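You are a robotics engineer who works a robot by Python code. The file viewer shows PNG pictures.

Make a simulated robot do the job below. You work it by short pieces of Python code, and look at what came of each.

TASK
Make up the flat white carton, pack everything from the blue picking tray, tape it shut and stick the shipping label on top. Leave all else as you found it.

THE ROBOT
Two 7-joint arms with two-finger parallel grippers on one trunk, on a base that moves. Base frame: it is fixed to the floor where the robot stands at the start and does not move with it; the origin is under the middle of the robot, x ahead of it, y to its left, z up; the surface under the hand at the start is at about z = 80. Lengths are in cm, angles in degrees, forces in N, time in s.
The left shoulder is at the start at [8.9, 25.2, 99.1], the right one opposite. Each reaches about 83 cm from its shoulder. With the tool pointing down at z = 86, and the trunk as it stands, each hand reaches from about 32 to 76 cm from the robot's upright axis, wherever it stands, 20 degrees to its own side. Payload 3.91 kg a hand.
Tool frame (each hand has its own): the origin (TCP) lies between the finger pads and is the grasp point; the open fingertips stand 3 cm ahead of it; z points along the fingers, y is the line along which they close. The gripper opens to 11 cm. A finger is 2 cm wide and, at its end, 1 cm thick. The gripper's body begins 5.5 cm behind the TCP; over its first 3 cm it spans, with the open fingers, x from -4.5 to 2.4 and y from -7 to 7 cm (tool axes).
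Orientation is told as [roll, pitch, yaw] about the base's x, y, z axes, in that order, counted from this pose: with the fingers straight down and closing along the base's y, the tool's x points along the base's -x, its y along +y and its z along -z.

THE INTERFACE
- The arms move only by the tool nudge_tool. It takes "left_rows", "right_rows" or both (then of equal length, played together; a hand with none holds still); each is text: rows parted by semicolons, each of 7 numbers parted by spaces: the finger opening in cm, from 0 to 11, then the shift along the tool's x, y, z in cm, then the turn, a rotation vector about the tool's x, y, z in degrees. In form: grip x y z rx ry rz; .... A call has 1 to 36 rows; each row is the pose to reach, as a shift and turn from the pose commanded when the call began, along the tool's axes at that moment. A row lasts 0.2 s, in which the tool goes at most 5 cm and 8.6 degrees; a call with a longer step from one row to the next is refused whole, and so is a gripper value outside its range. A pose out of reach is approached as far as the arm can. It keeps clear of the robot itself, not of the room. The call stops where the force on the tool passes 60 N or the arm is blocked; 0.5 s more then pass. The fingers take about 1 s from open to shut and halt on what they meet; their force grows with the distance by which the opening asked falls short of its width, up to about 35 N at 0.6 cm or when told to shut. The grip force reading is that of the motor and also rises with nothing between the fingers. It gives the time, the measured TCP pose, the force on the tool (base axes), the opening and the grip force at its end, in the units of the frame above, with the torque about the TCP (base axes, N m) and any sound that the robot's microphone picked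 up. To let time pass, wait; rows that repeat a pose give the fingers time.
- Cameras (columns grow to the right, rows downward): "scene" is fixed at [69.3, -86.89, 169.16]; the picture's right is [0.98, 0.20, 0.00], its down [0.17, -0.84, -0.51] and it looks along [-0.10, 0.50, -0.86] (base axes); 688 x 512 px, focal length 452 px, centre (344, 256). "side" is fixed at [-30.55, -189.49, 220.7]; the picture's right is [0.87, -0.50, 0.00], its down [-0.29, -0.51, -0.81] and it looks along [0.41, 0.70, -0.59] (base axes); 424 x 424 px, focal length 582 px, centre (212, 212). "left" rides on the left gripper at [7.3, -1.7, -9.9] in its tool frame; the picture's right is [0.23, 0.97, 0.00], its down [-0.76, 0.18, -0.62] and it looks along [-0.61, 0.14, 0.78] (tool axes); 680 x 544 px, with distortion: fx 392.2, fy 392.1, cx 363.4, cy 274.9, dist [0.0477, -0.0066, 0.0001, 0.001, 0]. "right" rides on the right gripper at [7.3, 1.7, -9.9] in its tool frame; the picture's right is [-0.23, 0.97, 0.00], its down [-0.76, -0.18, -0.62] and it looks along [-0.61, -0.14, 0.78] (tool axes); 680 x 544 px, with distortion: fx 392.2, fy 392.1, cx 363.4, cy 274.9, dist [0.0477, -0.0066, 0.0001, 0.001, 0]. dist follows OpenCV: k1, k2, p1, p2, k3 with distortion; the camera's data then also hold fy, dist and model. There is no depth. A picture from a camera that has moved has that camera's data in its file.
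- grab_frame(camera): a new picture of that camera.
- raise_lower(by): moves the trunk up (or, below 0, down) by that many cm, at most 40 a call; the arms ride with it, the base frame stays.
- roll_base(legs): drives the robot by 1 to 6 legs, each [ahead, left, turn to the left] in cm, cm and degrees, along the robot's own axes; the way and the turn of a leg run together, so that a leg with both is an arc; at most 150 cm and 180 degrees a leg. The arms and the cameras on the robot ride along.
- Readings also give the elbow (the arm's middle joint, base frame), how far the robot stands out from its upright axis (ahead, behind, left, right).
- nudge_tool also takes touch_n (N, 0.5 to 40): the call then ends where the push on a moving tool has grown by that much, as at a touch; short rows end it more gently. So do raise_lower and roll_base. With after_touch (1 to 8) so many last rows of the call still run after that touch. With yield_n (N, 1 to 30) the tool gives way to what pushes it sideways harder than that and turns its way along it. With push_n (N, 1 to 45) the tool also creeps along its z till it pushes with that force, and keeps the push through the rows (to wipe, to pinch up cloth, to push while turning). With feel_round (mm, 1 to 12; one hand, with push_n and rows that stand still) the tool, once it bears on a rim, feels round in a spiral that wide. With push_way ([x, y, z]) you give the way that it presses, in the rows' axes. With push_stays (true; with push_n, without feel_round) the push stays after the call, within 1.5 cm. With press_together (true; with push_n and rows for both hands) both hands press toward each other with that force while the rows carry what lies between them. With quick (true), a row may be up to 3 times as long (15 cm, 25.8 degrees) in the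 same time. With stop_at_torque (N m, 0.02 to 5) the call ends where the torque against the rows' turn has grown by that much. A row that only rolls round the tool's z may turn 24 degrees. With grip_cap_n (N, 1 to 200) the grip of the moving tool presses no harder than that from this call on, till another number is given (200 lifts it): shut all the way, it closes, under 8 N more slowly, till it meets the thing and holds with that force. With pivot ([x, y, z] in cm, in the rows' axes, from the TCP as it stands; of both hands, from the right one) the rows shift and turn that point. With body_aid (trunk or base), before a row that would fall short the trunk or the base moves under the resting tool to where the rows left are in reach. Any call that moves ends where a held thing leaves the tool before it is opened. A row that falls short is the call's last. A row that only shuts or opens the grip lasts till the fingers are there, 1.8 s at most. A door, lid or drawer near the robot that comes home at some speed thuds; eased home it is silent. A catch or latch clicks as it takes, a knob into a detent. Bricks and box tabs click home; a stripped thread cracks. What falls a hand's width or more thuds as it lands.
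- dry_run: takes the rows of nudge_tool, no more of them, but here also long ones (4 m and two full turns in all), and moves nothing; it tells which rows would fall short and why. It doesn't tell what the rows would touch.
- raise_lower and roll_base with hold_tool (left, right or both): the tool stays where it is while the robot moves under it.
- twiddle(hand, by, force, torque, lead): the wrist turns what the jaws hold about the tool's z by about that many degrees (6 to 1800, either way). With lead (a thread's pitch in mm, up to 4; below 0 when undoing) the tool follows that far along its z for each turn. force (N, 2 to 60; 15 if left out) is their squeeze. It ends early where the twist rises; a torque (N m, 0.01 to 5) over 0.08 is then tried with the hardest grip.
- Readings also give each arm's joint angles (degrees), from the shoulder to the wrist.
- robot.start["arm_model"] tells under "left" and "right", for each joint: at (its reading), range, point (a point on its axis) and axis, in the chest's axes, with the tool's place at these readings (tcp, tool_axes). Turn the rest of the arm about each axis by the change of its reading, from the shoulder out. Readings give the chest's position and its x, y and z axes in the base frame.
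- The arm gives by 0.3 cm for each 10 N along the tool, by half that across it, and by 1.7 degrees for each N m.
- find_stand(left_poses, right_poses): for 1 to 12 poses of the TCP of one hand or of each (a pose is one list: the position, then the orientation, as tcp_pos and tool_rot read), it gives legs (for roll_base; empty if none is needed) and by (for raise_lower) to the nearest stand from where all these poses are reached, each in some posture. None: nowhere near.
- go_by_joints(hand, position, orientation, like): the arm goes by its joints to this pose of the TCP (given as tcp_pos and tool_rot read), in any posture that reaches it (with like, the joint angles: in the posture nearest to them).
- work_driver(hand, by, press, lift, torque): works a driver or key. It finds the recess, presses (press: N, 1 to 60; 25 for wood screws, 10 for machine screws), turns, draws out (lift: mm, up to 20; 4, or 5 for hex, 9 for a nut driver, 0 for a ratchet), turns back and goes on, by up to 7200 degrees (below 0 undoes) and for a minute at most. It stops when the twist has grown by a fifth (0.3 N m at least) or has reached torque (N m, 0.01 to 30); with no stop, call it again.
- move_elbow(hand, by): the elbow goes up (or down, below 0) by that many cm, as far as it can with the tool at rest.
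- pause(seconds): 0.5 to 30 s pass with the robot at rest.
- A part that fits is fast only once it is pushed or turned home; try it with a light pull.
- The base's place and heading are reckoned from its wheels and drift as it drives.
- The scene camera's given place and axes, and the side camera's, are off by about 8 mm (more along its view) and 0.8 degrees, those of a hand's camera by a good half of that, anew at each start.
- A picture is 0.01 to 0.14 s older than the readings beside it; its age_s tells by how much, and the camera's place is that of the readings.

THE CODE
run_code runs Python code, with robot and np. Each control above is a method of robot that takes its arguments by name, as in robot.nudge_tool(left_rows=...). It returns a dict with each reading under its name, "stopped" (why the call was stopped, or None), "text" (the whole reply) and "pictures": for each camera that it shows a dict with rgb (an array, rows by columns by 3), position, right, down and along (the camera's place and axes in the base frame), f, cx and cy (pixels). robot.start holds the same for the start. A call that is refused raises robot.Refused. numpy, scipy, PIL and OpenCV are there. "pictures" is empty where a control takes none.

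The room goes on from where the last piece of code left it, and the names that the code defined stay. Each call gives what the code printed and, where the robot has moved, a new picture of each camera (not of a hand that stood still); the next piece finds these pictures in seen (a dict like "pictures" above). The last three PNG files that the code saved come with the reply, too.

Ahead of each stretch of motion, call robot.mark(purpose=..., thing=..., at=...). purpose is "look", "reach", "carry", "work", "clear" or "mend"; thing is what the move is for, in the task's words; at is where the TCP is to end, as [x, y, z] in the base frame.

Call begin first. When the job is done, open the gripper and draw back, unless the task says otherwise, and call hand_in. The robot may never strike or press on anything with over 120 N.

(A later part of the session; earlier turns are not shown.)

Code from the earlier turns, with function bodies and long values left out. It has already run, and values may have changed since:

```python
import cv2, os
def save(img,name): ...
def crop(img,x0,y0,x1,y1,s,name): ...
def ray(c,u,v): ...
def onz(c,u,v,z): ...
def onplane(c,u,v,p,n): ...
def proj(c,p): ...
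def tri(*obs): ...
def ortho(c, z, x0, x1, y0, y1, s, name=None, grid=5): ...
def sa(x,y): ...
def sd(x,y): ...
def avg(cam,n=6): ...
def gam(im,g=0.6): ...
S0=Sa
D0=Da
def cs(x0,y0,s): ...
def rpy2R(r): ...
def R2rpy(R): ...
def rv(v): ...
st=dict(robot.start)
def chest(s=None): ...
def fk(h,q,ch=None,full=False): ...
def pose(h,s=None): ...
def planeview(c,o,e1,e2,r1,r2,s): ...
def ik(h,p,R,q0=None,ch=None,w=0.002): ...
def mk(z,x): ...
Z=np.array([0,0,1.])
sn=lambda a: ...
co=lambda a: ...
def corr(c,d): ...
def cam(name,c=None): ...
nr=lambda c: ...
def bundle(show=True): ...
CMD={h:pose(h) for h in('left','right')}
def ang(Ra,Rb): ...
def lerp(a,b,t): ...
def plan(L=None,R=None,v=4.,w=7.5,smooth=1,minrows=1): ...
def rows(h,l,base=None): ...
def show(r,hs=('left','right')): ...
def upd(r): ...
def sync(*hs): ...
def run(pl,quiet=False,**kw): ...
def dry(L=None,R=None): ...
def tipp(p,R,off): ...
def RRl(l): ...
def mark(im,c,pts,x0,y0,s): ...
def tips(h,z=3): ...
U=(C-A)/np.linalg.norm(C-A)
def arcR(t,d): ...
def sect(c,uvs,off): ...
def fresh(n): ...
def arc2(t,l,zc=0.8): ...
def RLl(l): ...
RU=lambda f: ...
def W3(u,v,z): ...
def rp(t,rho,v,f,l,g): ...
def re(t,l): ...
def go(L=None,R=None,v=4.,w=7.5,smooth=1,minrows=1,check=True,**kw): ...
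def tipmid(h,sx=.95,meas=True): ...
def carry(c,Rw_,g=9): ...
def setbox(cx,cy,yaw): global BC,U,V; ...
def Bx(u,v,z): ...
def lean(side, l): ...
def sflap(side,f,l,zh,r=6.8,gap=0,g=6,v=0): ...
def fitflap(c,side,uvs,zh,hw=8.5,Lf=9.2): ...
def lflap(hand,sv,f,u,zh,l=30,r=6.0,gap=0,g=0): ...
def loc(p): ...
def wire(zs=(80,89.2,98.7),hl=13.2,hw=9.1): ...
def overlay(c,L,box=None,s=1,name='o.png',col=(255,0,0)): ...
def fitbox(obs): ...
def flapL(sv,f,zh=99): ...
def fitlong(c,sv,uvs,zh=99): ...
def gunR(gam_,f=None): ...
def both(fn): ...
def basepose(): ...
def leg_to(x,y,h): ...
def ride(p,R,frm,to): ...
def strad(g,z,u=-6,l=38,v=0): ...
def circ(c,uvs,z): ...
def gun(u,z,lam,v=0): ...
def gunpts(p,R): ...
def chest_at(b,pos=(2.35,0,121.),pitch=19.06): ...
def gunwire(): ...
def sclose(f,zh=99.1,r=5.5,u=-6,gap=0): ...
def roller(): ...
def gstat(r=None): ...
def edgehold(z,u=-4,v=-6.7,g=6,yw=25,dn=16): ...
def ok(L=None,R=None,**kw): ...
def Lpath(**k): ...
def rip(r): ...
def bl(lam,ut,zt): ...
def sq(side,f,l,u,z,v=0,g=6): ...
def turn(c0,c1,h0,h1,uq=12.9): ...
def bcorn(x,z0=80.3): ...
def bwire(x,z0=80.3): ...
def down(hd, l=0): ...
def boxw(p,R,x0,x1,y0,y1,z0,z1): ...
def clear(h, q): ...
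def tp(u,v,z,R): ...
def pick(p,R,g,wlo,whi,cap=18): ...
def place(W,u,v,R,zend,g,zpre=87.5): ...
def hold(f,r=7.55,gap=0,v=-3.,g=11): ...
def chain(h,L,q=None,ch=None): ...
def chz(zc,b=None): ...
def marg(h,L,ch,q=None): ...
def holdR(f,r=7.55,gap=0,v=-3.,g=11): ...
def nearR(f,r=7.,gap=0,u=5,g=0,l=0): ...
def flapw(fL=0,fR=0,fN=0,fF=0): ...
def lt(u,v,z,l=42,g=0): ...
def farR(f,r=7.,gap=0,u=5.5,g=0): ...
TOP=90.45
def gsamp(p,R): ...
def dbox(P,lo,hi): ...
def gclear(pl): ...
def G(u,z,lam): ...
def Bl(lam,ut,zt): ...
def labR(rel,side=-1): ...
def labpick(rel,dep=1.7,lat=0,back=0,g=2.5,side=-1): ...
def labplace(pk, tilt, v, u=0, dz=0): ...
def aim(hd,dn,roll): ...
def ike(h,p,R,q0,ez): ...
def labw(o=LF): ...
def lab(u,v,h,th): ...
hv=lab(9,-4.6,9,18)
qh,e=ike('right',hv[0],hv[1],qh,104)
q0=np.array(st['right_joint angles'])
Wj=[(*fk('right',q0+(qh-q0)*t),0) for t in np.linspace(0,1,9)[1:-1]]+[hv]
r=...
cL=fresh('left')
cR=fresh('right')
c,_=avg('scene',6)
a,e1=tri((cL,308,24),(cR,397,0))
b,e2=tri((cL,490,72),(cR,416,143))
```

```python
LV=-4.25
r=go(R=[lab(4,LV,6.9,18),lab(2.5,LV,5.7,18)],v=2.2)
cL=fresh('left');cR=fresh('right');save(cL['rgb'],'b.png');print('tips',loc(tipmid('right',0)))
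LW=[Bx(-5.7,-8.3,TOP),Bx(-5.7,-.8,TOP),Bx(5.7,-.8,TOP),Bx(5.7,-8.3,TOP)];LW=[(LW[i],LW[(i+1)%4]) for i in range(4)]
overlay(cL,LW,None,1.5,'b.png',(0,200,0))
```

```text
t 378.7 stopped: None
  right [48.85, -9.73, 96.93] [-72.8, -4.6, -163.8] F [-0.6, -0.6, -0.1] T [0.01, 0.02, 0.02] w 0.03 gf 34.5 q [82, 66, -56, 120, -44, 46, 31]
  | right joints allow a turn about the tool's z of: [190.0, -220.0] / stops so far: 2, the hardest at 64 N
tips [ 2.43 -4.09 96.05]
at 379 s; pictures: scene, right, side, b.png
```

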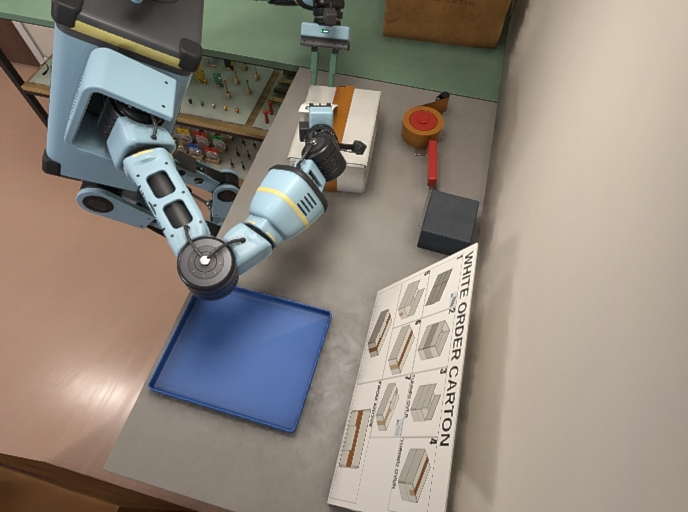

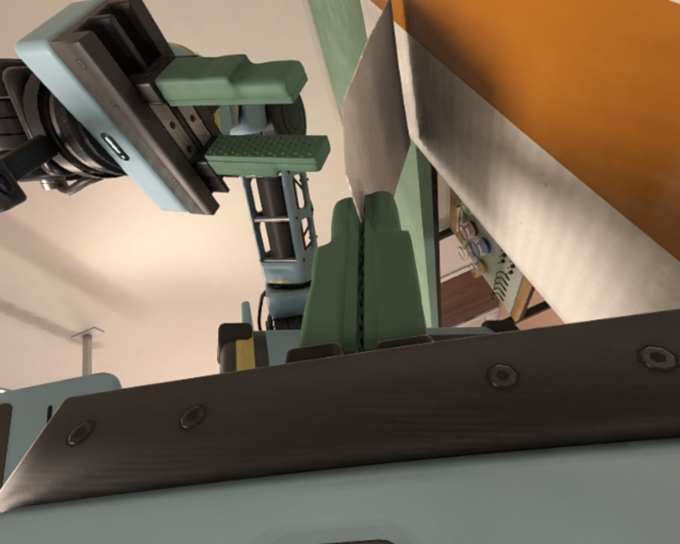

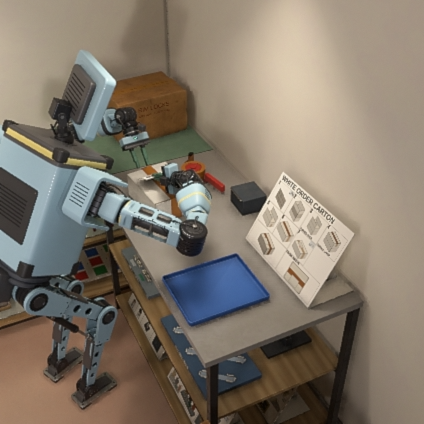

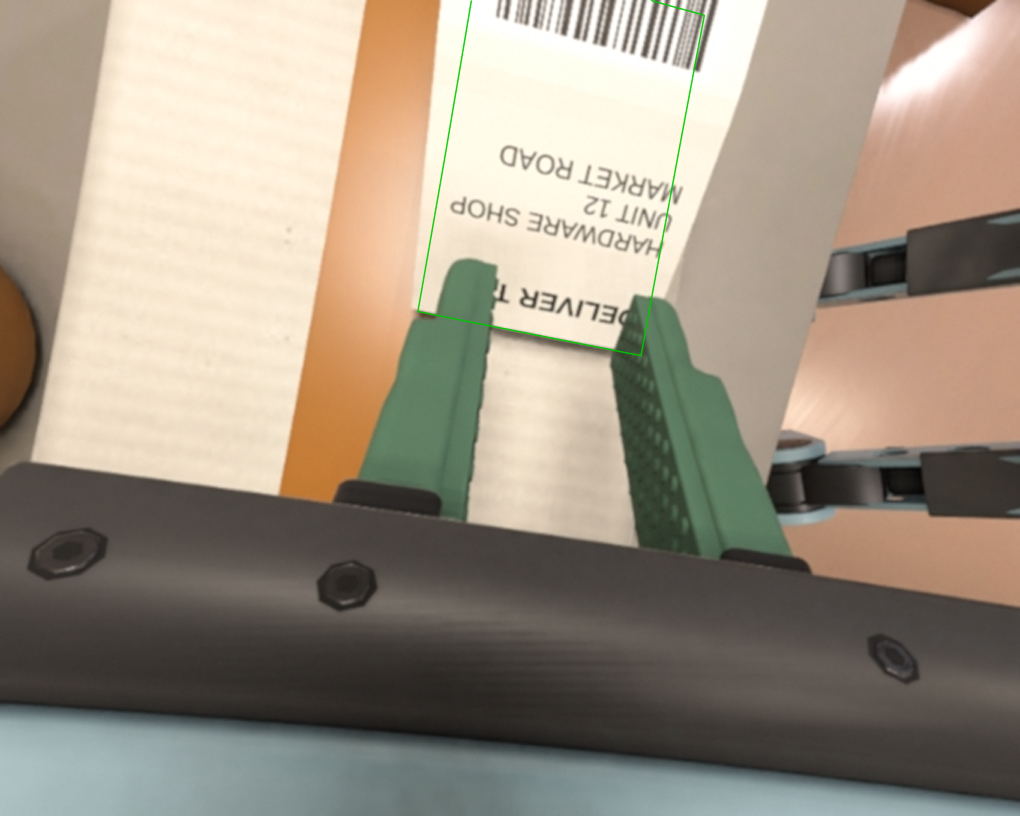

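```python
LV=-4.35
Rw=[lab(2.5,LV,5.0,18),lab(3.3,LV,3.3,24),lab(3.65,LV,1.85,30),lab(3.65,LV,1.85,30)]
def lp(u,z,g=3,v=-4.55): return strad(g,TOP+z,u=u,v=v)
Lw=[lp(-6.4,4.7),lp(-5.5,3.4),lp(-4.7,1.8),lp(-4.4,.9)]
robot.mark(purpose='work',thing='stick the shipping label on top of the carton',at=Rw[-1][0].round(1).tolist())
r=go(L=Lw,R=Rw,v=.8,w=3,smooth=0)
cL=fresh('left');cR=fresh('right');save(cR['rgb'],'a.png')
if not r['stopped'] and np.linalg.norm(st['right_force'])<3:
    r=go(L=[lp(-4.35,-.35)],v=.45,smooth=0);print(loc(tipmid('left',-.95)),st['right_force'])
cL=fresh('left');overlay(cL,LW,None,1.5,'b.png',(0,200,0));save(fresh('right')['rgb'],'c.png')
```

```text
t 381.0 stopped: None
  left [47.15, 1.02, 94.52] [-0.3, 38.2, 91.6] F [-0.1, -0.1, -0.3] T [0.0, -0.01, 0.03] w 3.05 gf 0.0 q [97, 18, -60, 103, -90, 82, -29]
  right [48.64, -10.61, 93.79] [-60.9, -7.1, -165.2] F [-0.1, -0.6, -0.6] T [0.01, 0.0, 0.02] w 0.03 gf 34.4 q [87, 66, -61, 121, -56, 51, 42]
  | left joints allow a turn about the tool's z of: [140.0, -200.0] / right joints allow a turn about the tool's z of: [140.0, -220.0] / stops so far: 2, the hardest at 64 N
  [left off by [-0.05  0.01  0.33], 0.5 deg]
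t 381.8 stopped: None
  left [47.25, 0.88, 93.38] [-0.4, 38.3, 91.5] F [0.6, -0.1, 6.2] T [-0.03, 0.06, -0.01] w 3.03 gf 0.1 q [96, 18, -60, 103, -90, 81, -30]
  | left joints allow a turn about the tool's z of: [140.0, -200.0] / stops so far: 2, the hardest at 64 N
[-4.35 -4.58 90.44] [0.0, 0.4, -0.2]
at 382 s; pictures: scene, right, left, side, a.png, b.png, c.png
```

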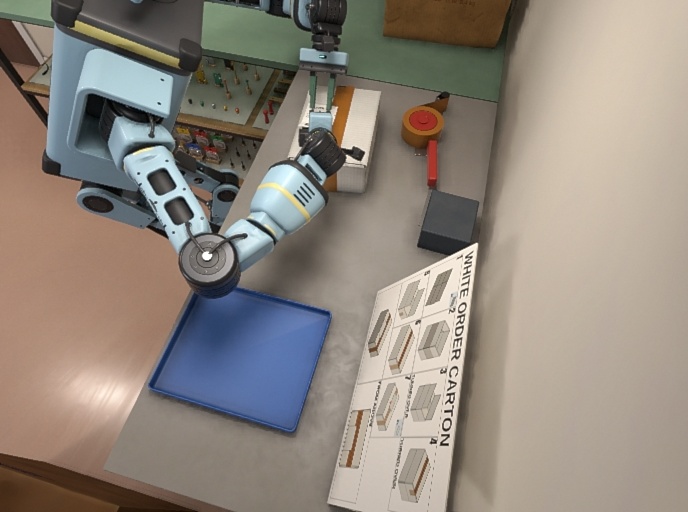

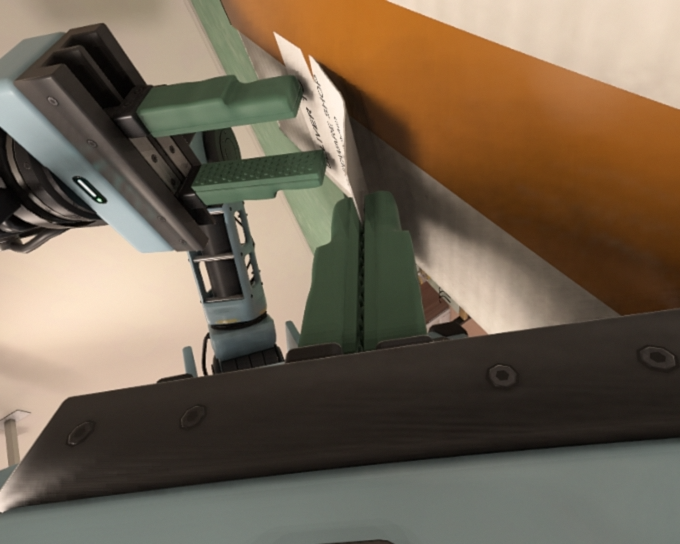

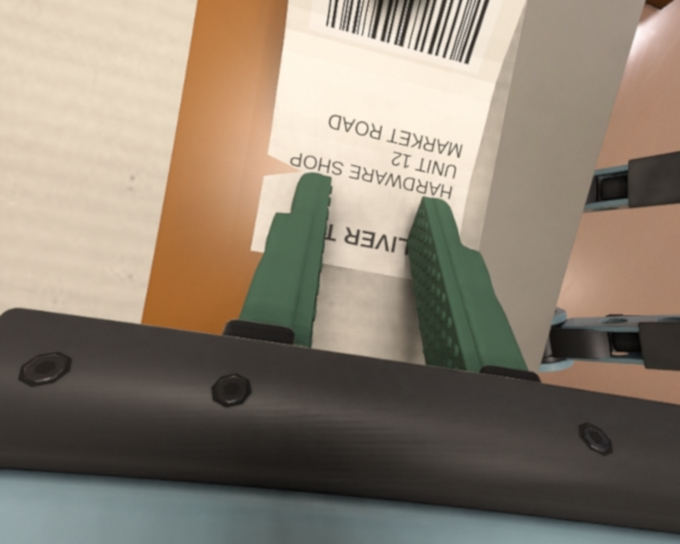

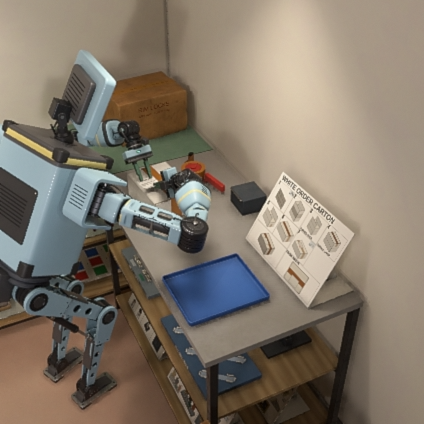

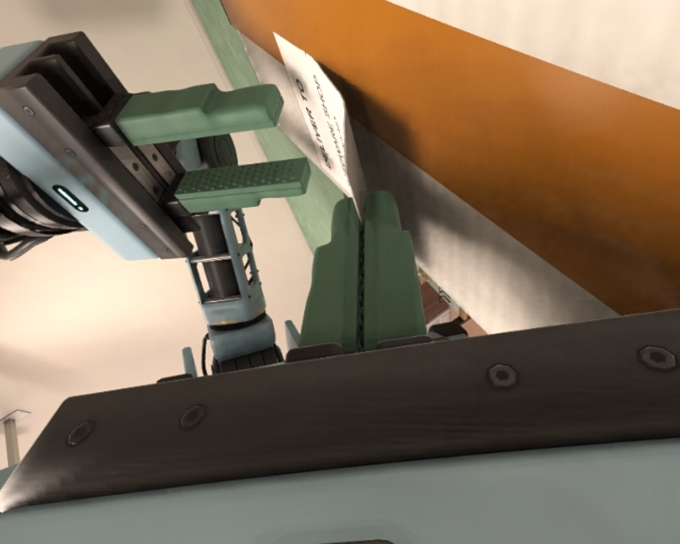

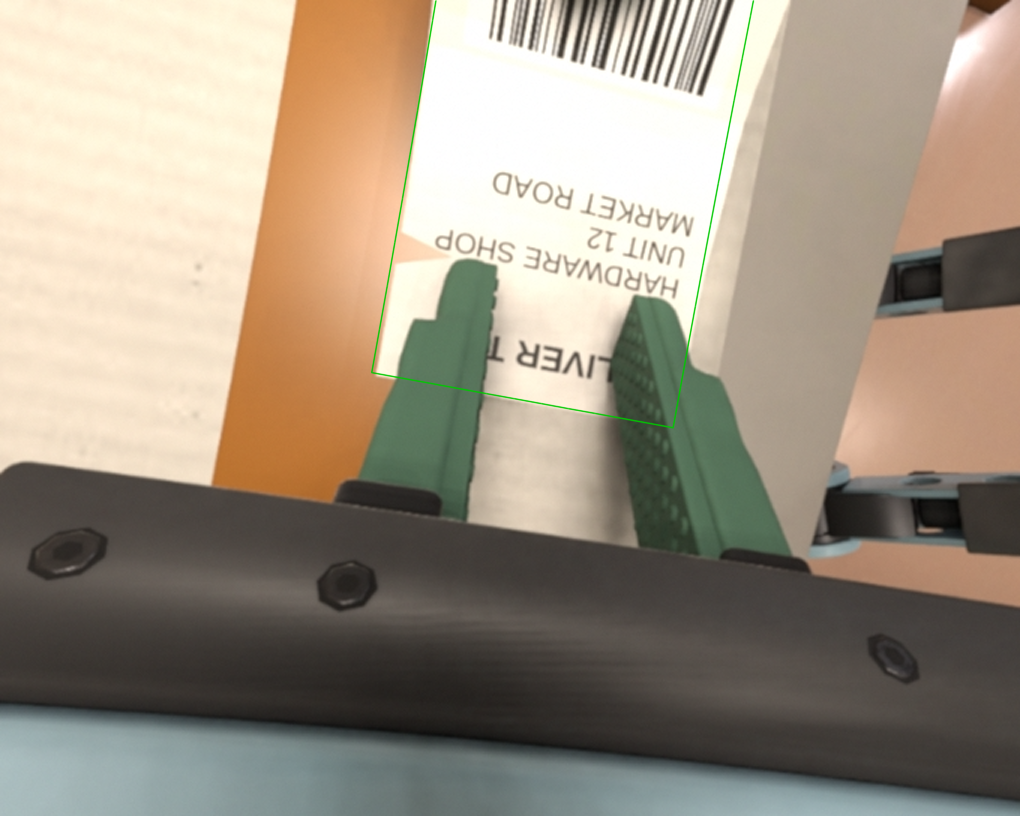

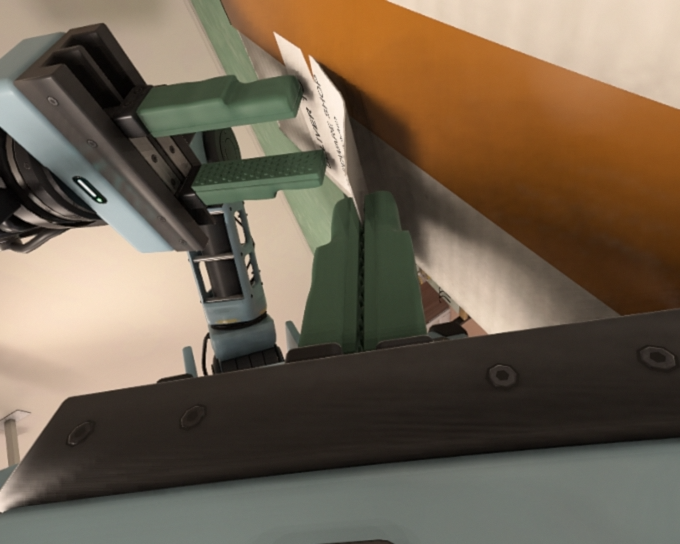

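```python
pR,RR=CMD['right']
robot.mark(purpose='clear',thing='shipping label',at=(pR+U*12+Z*7).round(1).tolist())
nrm=-RR[:,1]
r=go(L=[lp(-4.35,-.55)],R=[(pR+nrm*.5,RR,1.2)],v=.3,smooth=0,quiet=True)
r=go(R=[(pR+nrm*.5+U*3.2+Z*.8,RR,1.2)],v=.8,smooth=0)
cL=fresh('left');save(cL['rgb'],'b.png');save(fresh('right')['rgb'],'c.png');print(st['left_force'])
```

```text
[left off by [-0.02  0.03  0.52], 0.4 deg]
t 384.1 stopped: None
  right [48.66, -13.61, 95.09] [-60.9, -7.0, -165.2] F [-0.4, 0.2, -1.0] T [-0.03, -0.01, 0.0] w 1.22 gf 0.0 q [86, 71, -59, 122, -51, 54, 39]
  | right joints allow a turn about the tool's z of: [140.0, -220.0] / stops so far: 2, the hardest at 64 N
[-0.9, -0.4, 7.0]
at 384 s; pictures: scene, right, side, b.png, c.png
```

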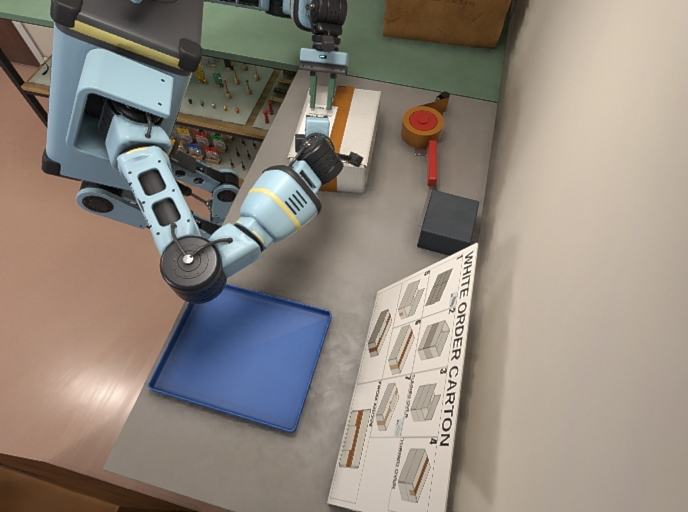

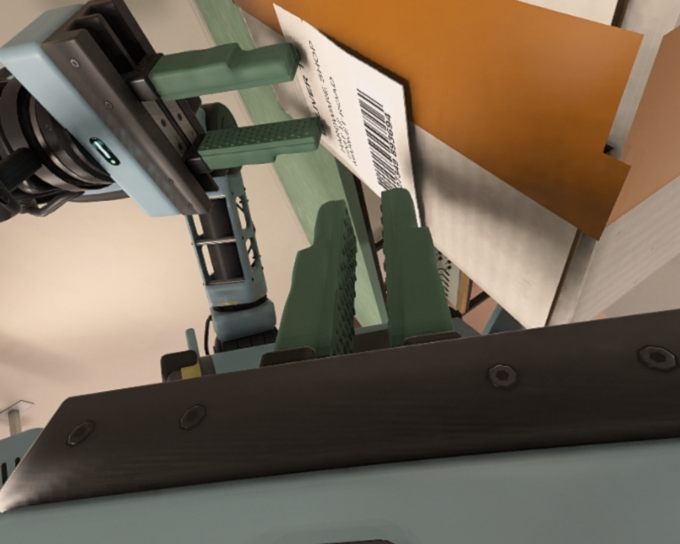

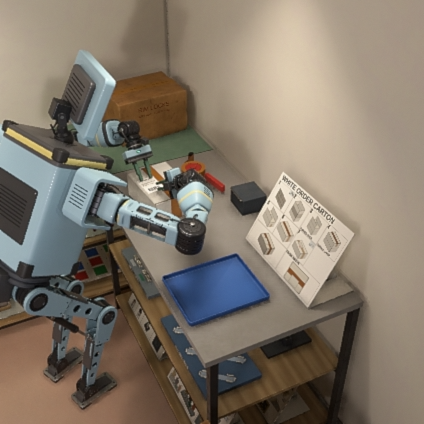

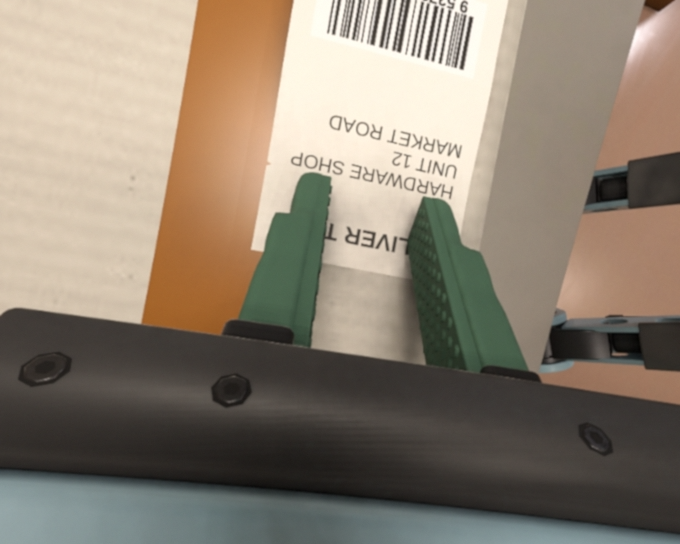

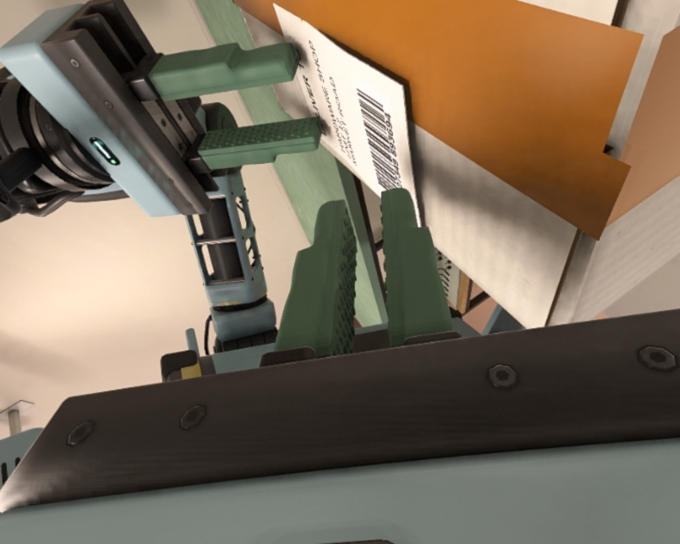

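```python
pR,RR=CMD['right']
robot.mark(purpose='work',thing='press the shipping label down',at=lp(4.3,0)[0].round(1).tolist())
r=go(L=[lp(-4.35,-.85)],R=[(pR+U*2.5+Z*1.2,RR,2)],v=1.0,smooth=0,quiet=True);print(st['left_force'])
r=go(L=[lp(-4.3,.5),lp(-2.5,1.1,3.6),lp(-.4,.8,4),lp(-.2,-.85,4)],R=[(pR+U*3.5+Z*1.8,RR,2.5),(pR+U*5+Z*2.6,RR,3),(pR+U*6.5+Z*3.3,RR,4),(pR+U*7+Z*3.5,RR,4)],v=1.0,smooth=0);print(loc(tipmid('left',-.95)))
save(fresh('right')['rgb'],'a.png')
if not r['stopped']:
    r=go(L=[lp(-.2,.5,4),lp(2,1.1,4),lp(4.0,.8,4),lp(4.2,-.85,4)],v=1.0,smooth=0);print(loc(tipmid('left',-.95)))
save(fresh('right')['rgb'],'c.png')
```

```text
[left off by [-0.02  0.04  0.81], 0.7 deg]
[-1.8, 1.5, 13.9]
  [left off by [-0.05  0.12  0.99], 0.4 deg]
t 387.9 stopped: None
  left [47.37, -3.16, 93.54] [-0.1, 38.4, 91.7] F [1.5, 1.0, 13.7] T [-0.1, 0.14, -0.11] w 3.99 gf 0.0 q [97, 13, -62, 100, -93, 80, -26]
  right [48.92, -20.57, 98.57] [-60.9, -7.2, -165.4] F [0.4, 0.1, 0.3] T [-0.01, -0.04, -0.02] w 3.93 gf 0.2 q [85, 83, -53, 120, -38, 61, 30]
  | left joints allow a turn about the tool's z of: [140.0, -200.0] / right joints allow a turn about the tool's z of: [140.0, -230.0] / stops so far: 2, the hardest at 64 N
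[-0.3  -4.58 90.6 ]
  [left off by [-0.06 -0.01  0.85], 0.3 deg]
t 389.8 stopped: None
  left [47.48, -7.69, 93.4] [0.0, 38.3, 91.6] F [1.0, 3.5, 14.4] T [-0.07, 0.12, 0.01] w 4.01 gf 0.1 q [98, 6, -65, 97, -96, 78, -24]
  | left joints allow a turn about the tool's z of: [140.0, -200.0] / stops so far: 2, the hardest at 64 N
[ 4.23 -4.61 90.46]
at 390 s; pictures: scene, right, left, side, a.png, c.png
```

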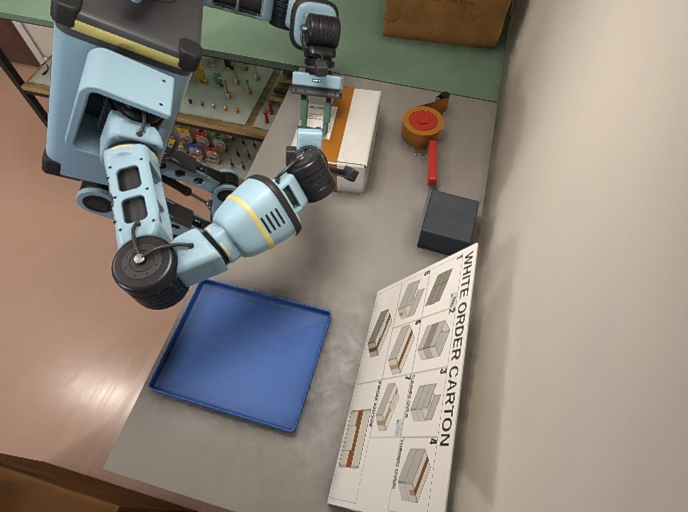

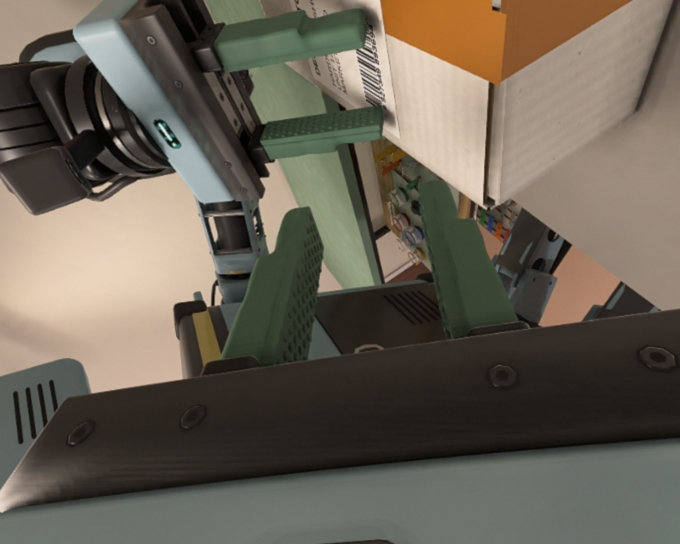

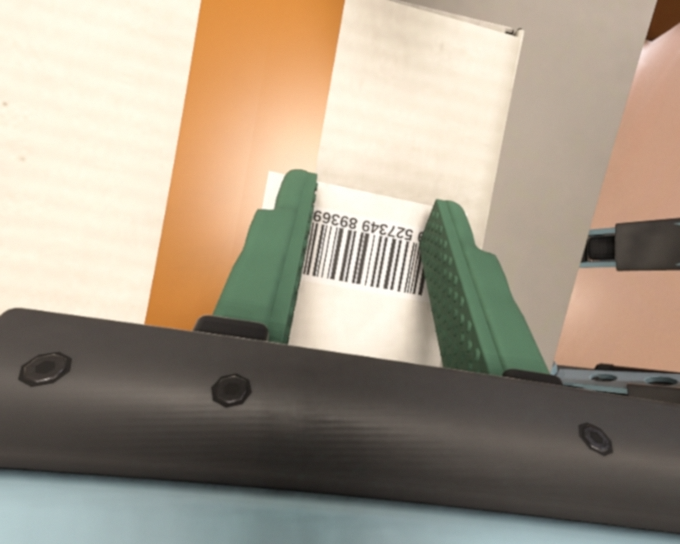

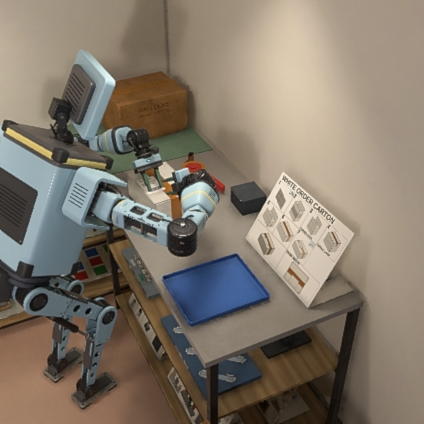

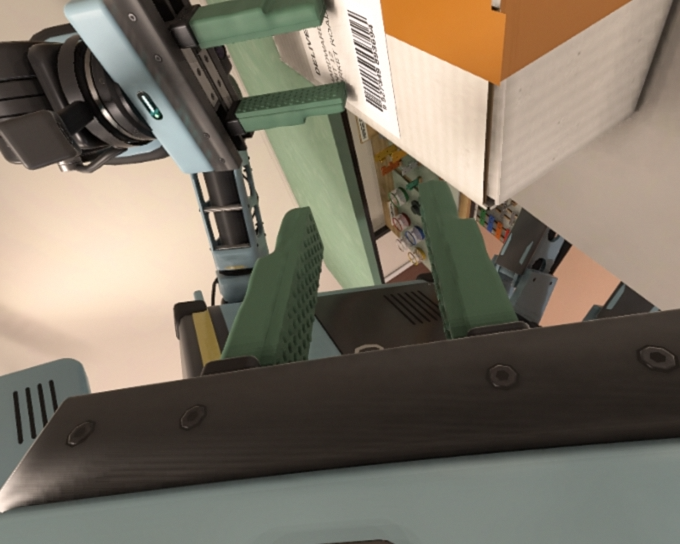

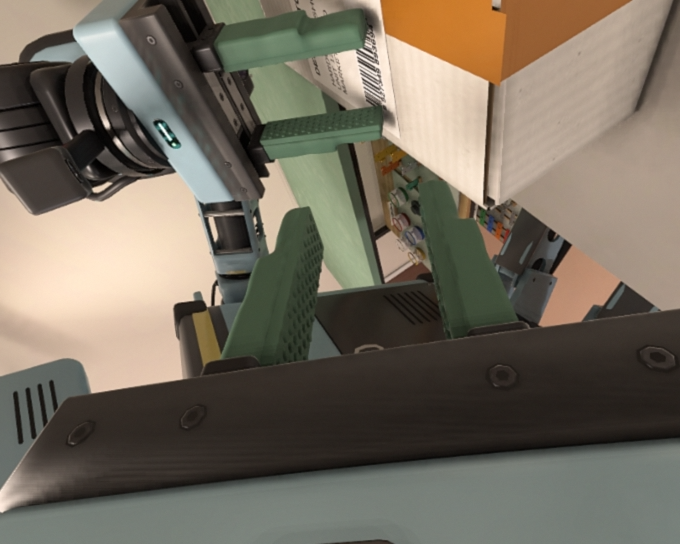

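```python
le=lp(-6,8,7,v=-3.5)
robot.mark(purpose='clear',thing='labelled carton',at=le[0].round(1).tolist())
r=go(L=[lp(4,1.5,4.2),lp(0,5.5,6,v=-4),le],v=2.5)
cL=fresh('left');cR=fresh('right');crop(cL['rgb'],150,0,600,330,2.4,'a.png');crop(cR['rgb'],230,0,560,230,3.3,'b.png')
c,_=avg('scene',8);cS=cam('scene',c);crop(c['rgb'],270,60,470,210,5.5,'c.png')
```

```text
[left off by [-0.23 -0.11  0.18], 0.3 deg]
t 391.4 stopped: None
  left [48.07, 2.44, 101.58] [-0.4, 37.9, 91.4] F [0.5, 0.4, 0.1] T [0.0, -0.01, 0.02] w 7.04 gf 0.0 q [104, 17, -55, 99, -84, 88, -27]
  | left joints allow a turn about the tool's z of: [140.0, -200.0] / stops so far: 2, the hardest at 64 N
at 391 s; pictures: scene, left, side, a.png, b.png, c.png
```

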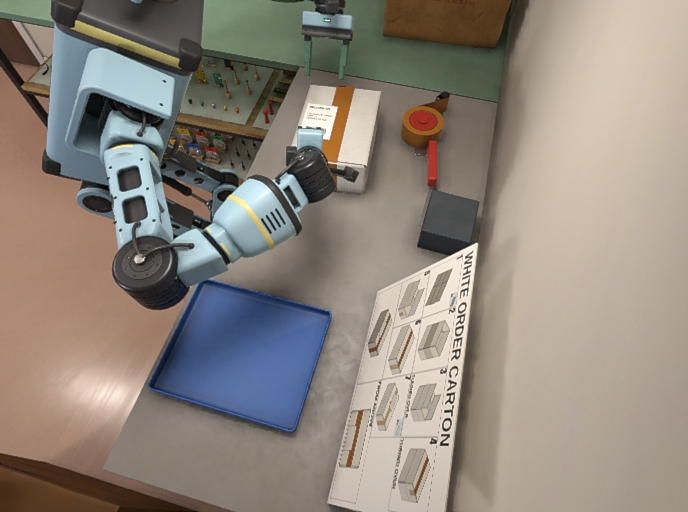

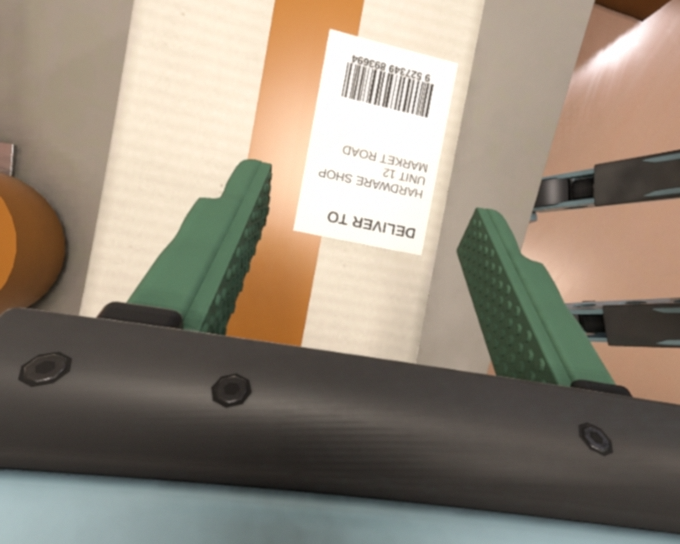

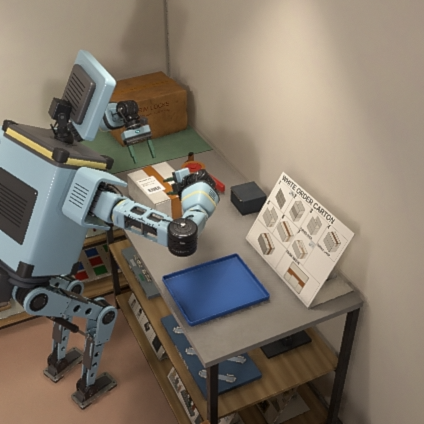

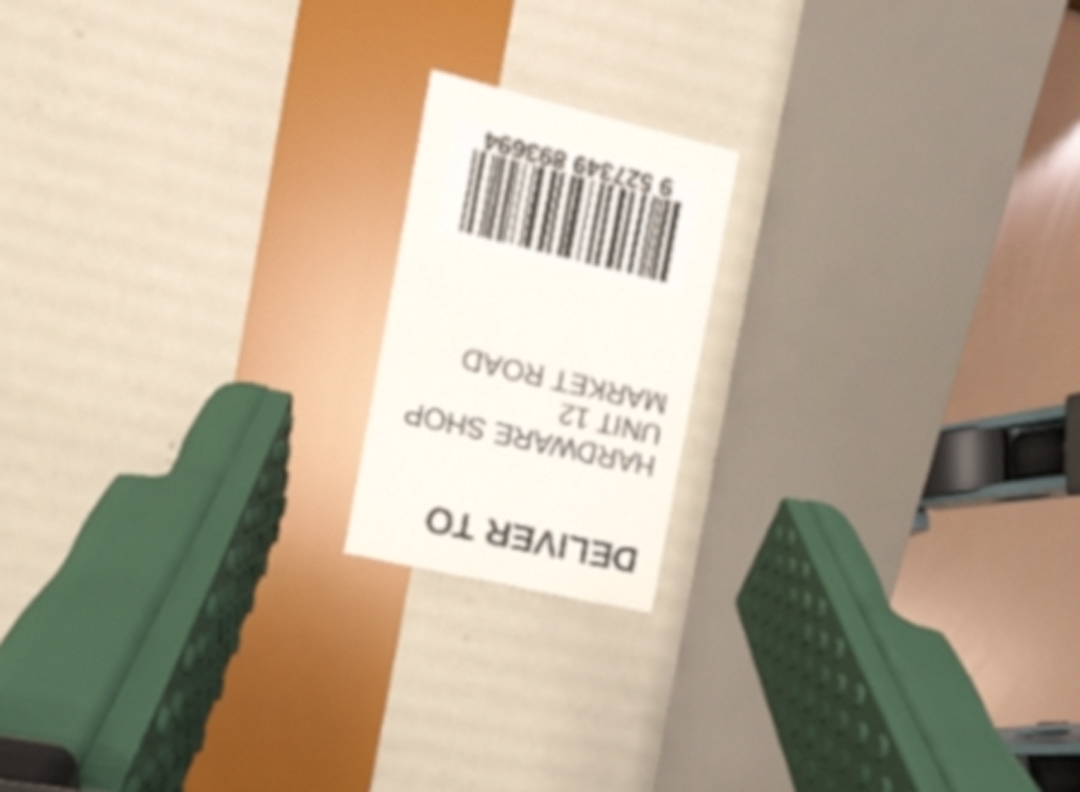

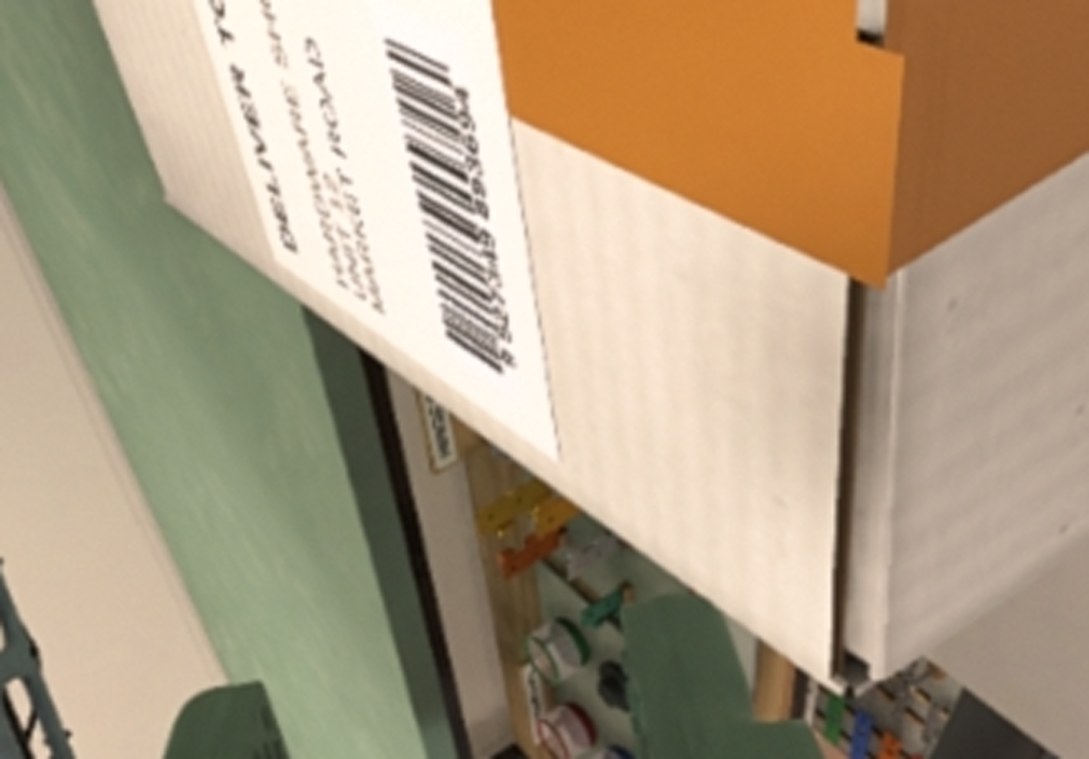

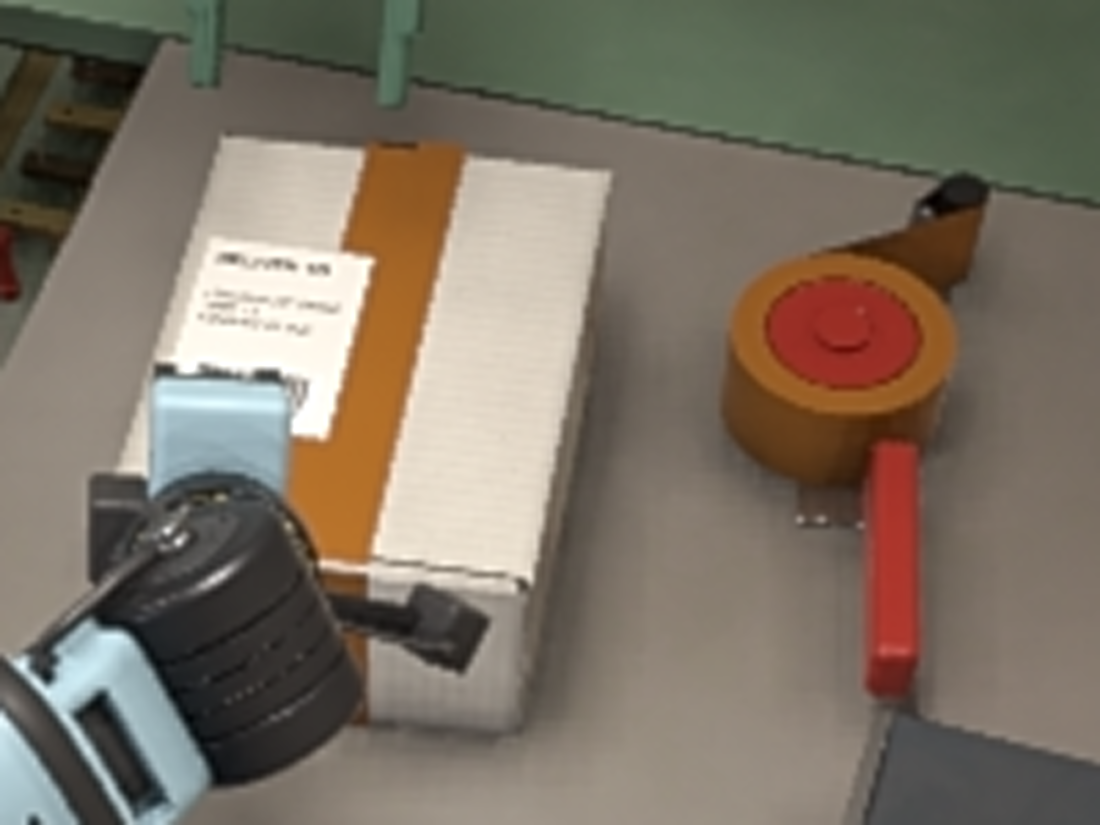

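```python
pR,RR=CMD['right'];pL,RL=CMD['left']
Re=rv(-Z*35)@RR
re=(np.array([50.,-32,105]),Re,8);le=(pL+np.array([-3,9,4.5]),RL,8)
print(ok(L=[le],R=[re]))
robot.mark(purpose='clear',thing='finished carton',at=re[0].round(1).tolist())
r=go(L=[le],R=[re],v=3.5);print(st['left_elbow'],st['right_elbow'])
c,_=avg('scene',8);cS=cam('scene',c);c,_=avg('side',8);cD=cam('side',c)
s0=S0['rgb'] if isinstance(S0,dict) else S0;d0=D0['rgb'] if isinstance(D0,dict) else D0
save(np.hstack([s0[:,130:560],cS['rgb'][:,130:560],(s0[:,130:560].astype(int)+cS['rgb'][:,130:560])//2]),'a.png')
save(cv2.resize(np.hstack([d0[50:400,60:400],cD['rgb'][50:400,60:400]]),None,fx=2,fy=2,interpolation=cv2.INTER_CUBIC),'b.png')
crop(cS['rgb'],270,60,490,260,5,'c.png')
```

```text
every row is in reach
  [left off by [-0.1   0.07  0.39], 0.4 deg]
t 393.1 stopped: None
  left [45.2, 11.62, 106.29] [0.0, 38.2, 92.0] F [-0.9, 0.3, -0.4] T [-0.02, -0.04, 0.01] w 8.0 gf 0.0 q [106, 29, -47, 103, -74, 95, -30]
  right [49.83, -31.87, 105.06] [-60.8, -7.0, 159.6] F [0.1, -0.4, -0.3] T [0.01, 0.0, 0.03] w 8.03 gf 0.1 q [89, 116, -57, 129, -24, 44, 33]
  | left joints allow a turn about the tool's z of: [140.0, -210.0] / right joints allow a turn about the tool's z of: [200.0, -230.0] / stops so far: 2, the hardest at 64 N
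[26.7, 40.01, 102.77] [18.39, -62.55, 116.4]
at 393 s; pictures: scene, right, left, side, a.png, b.png, c.png
```

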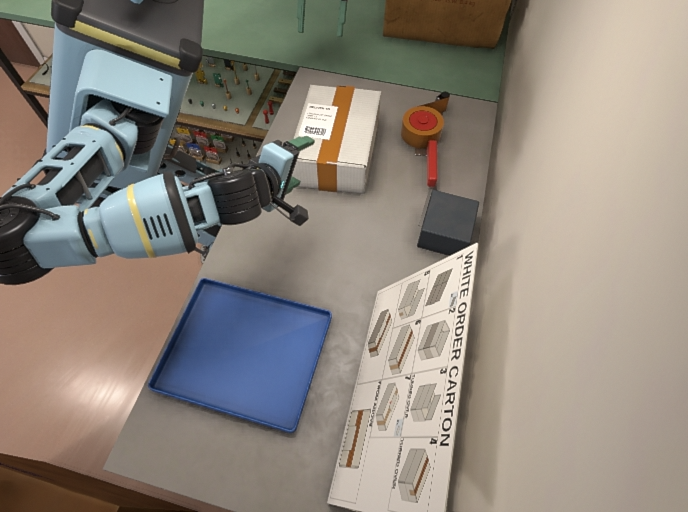

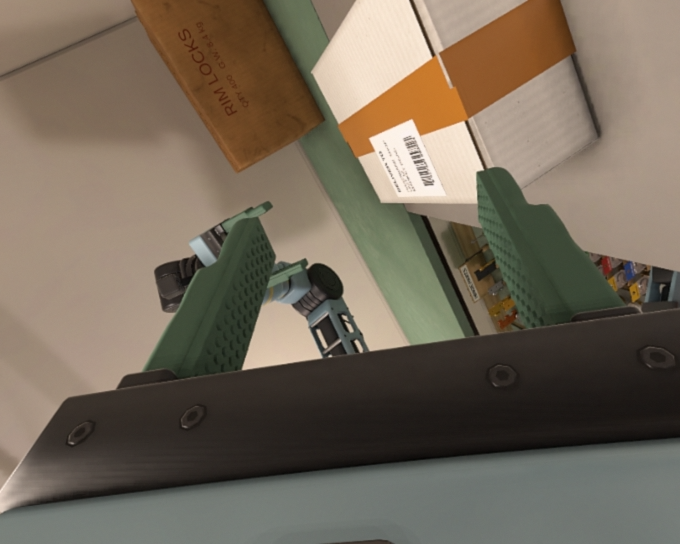

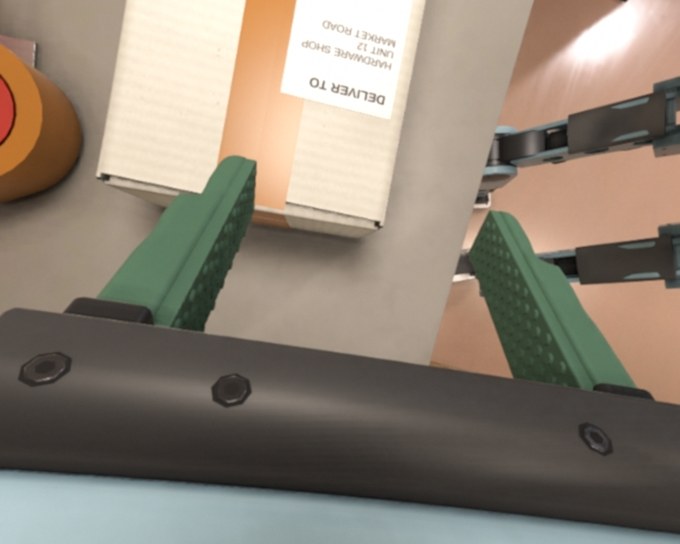

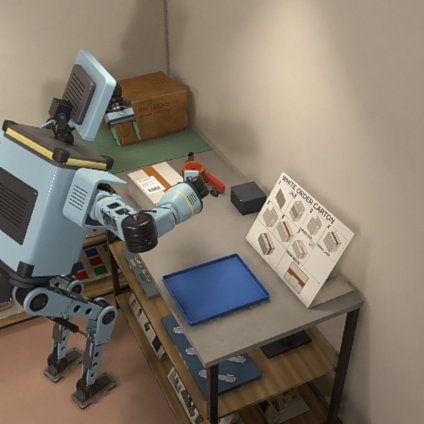

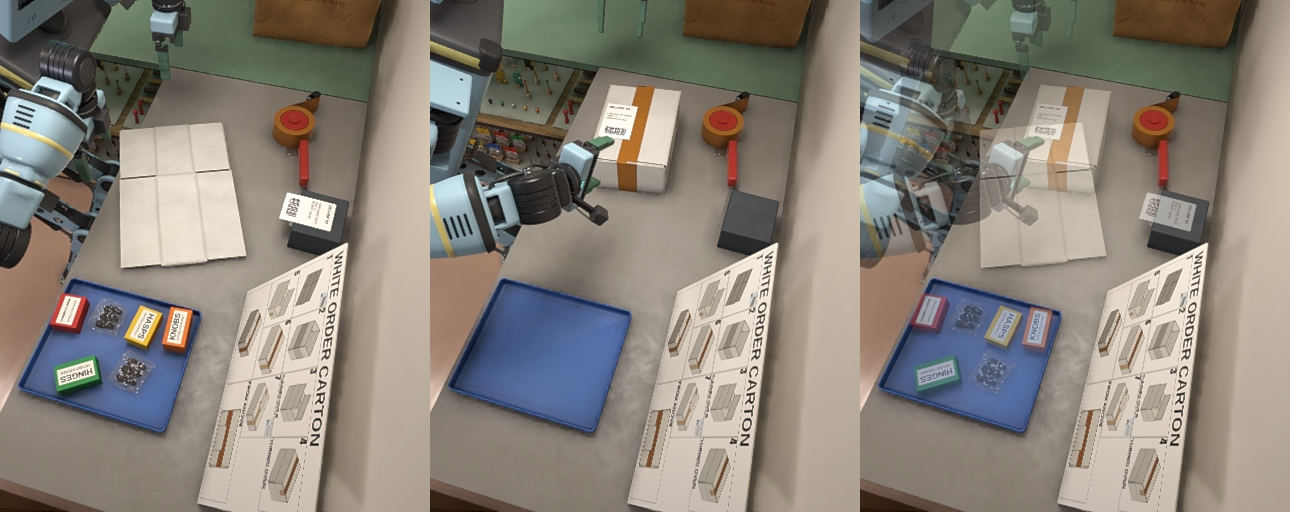

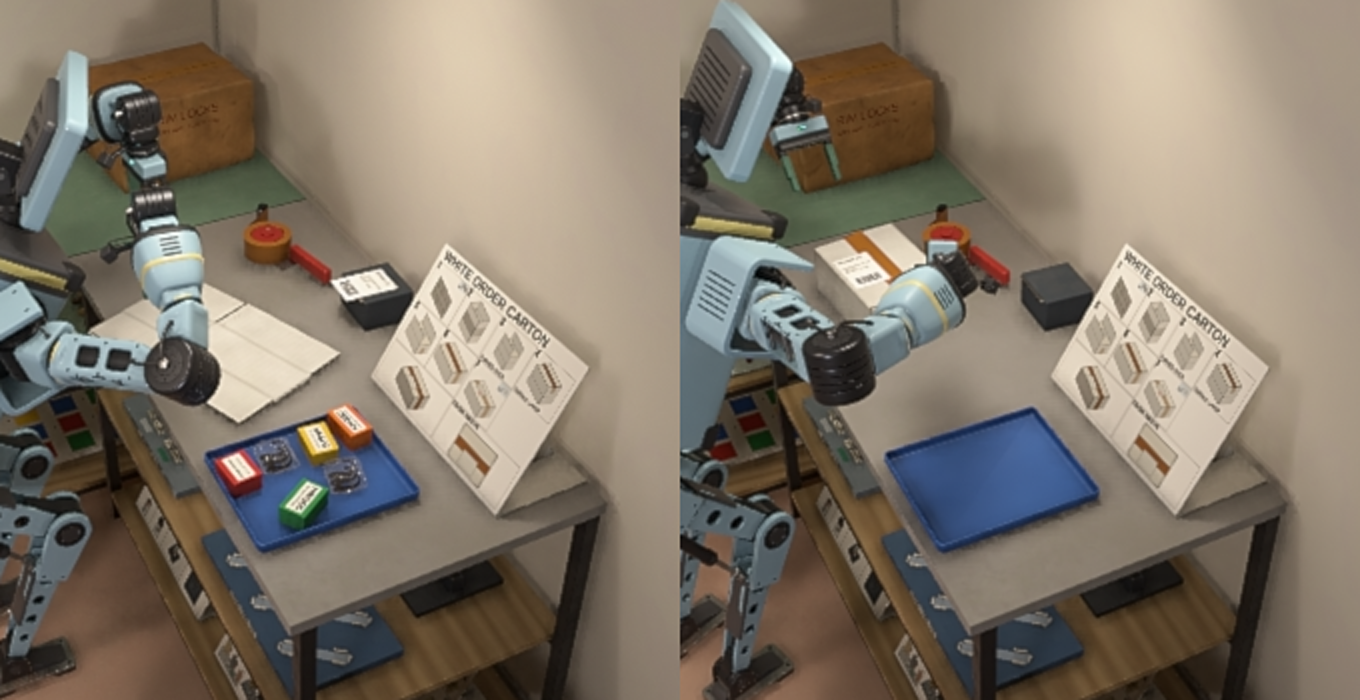

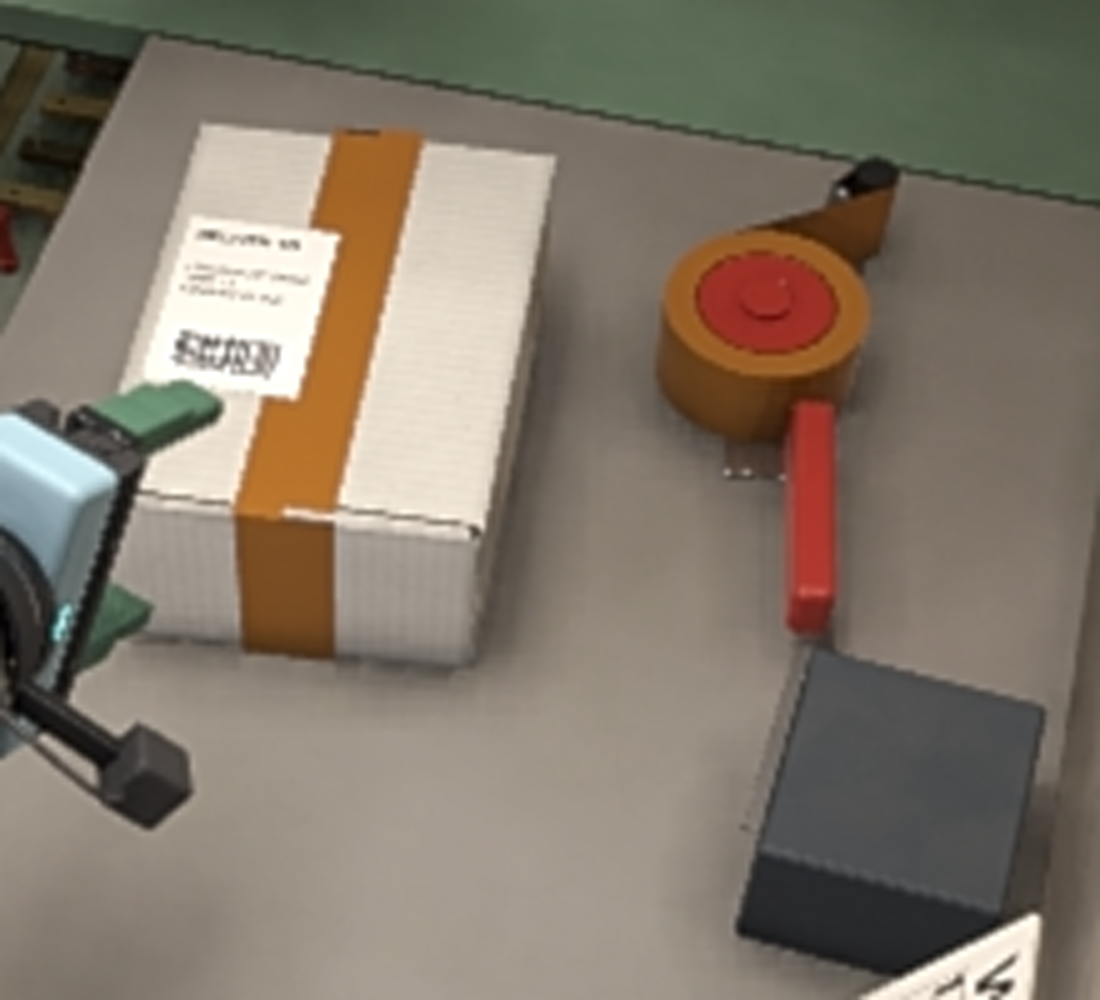

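Request:
hand_in()

```text
Handed in.
```

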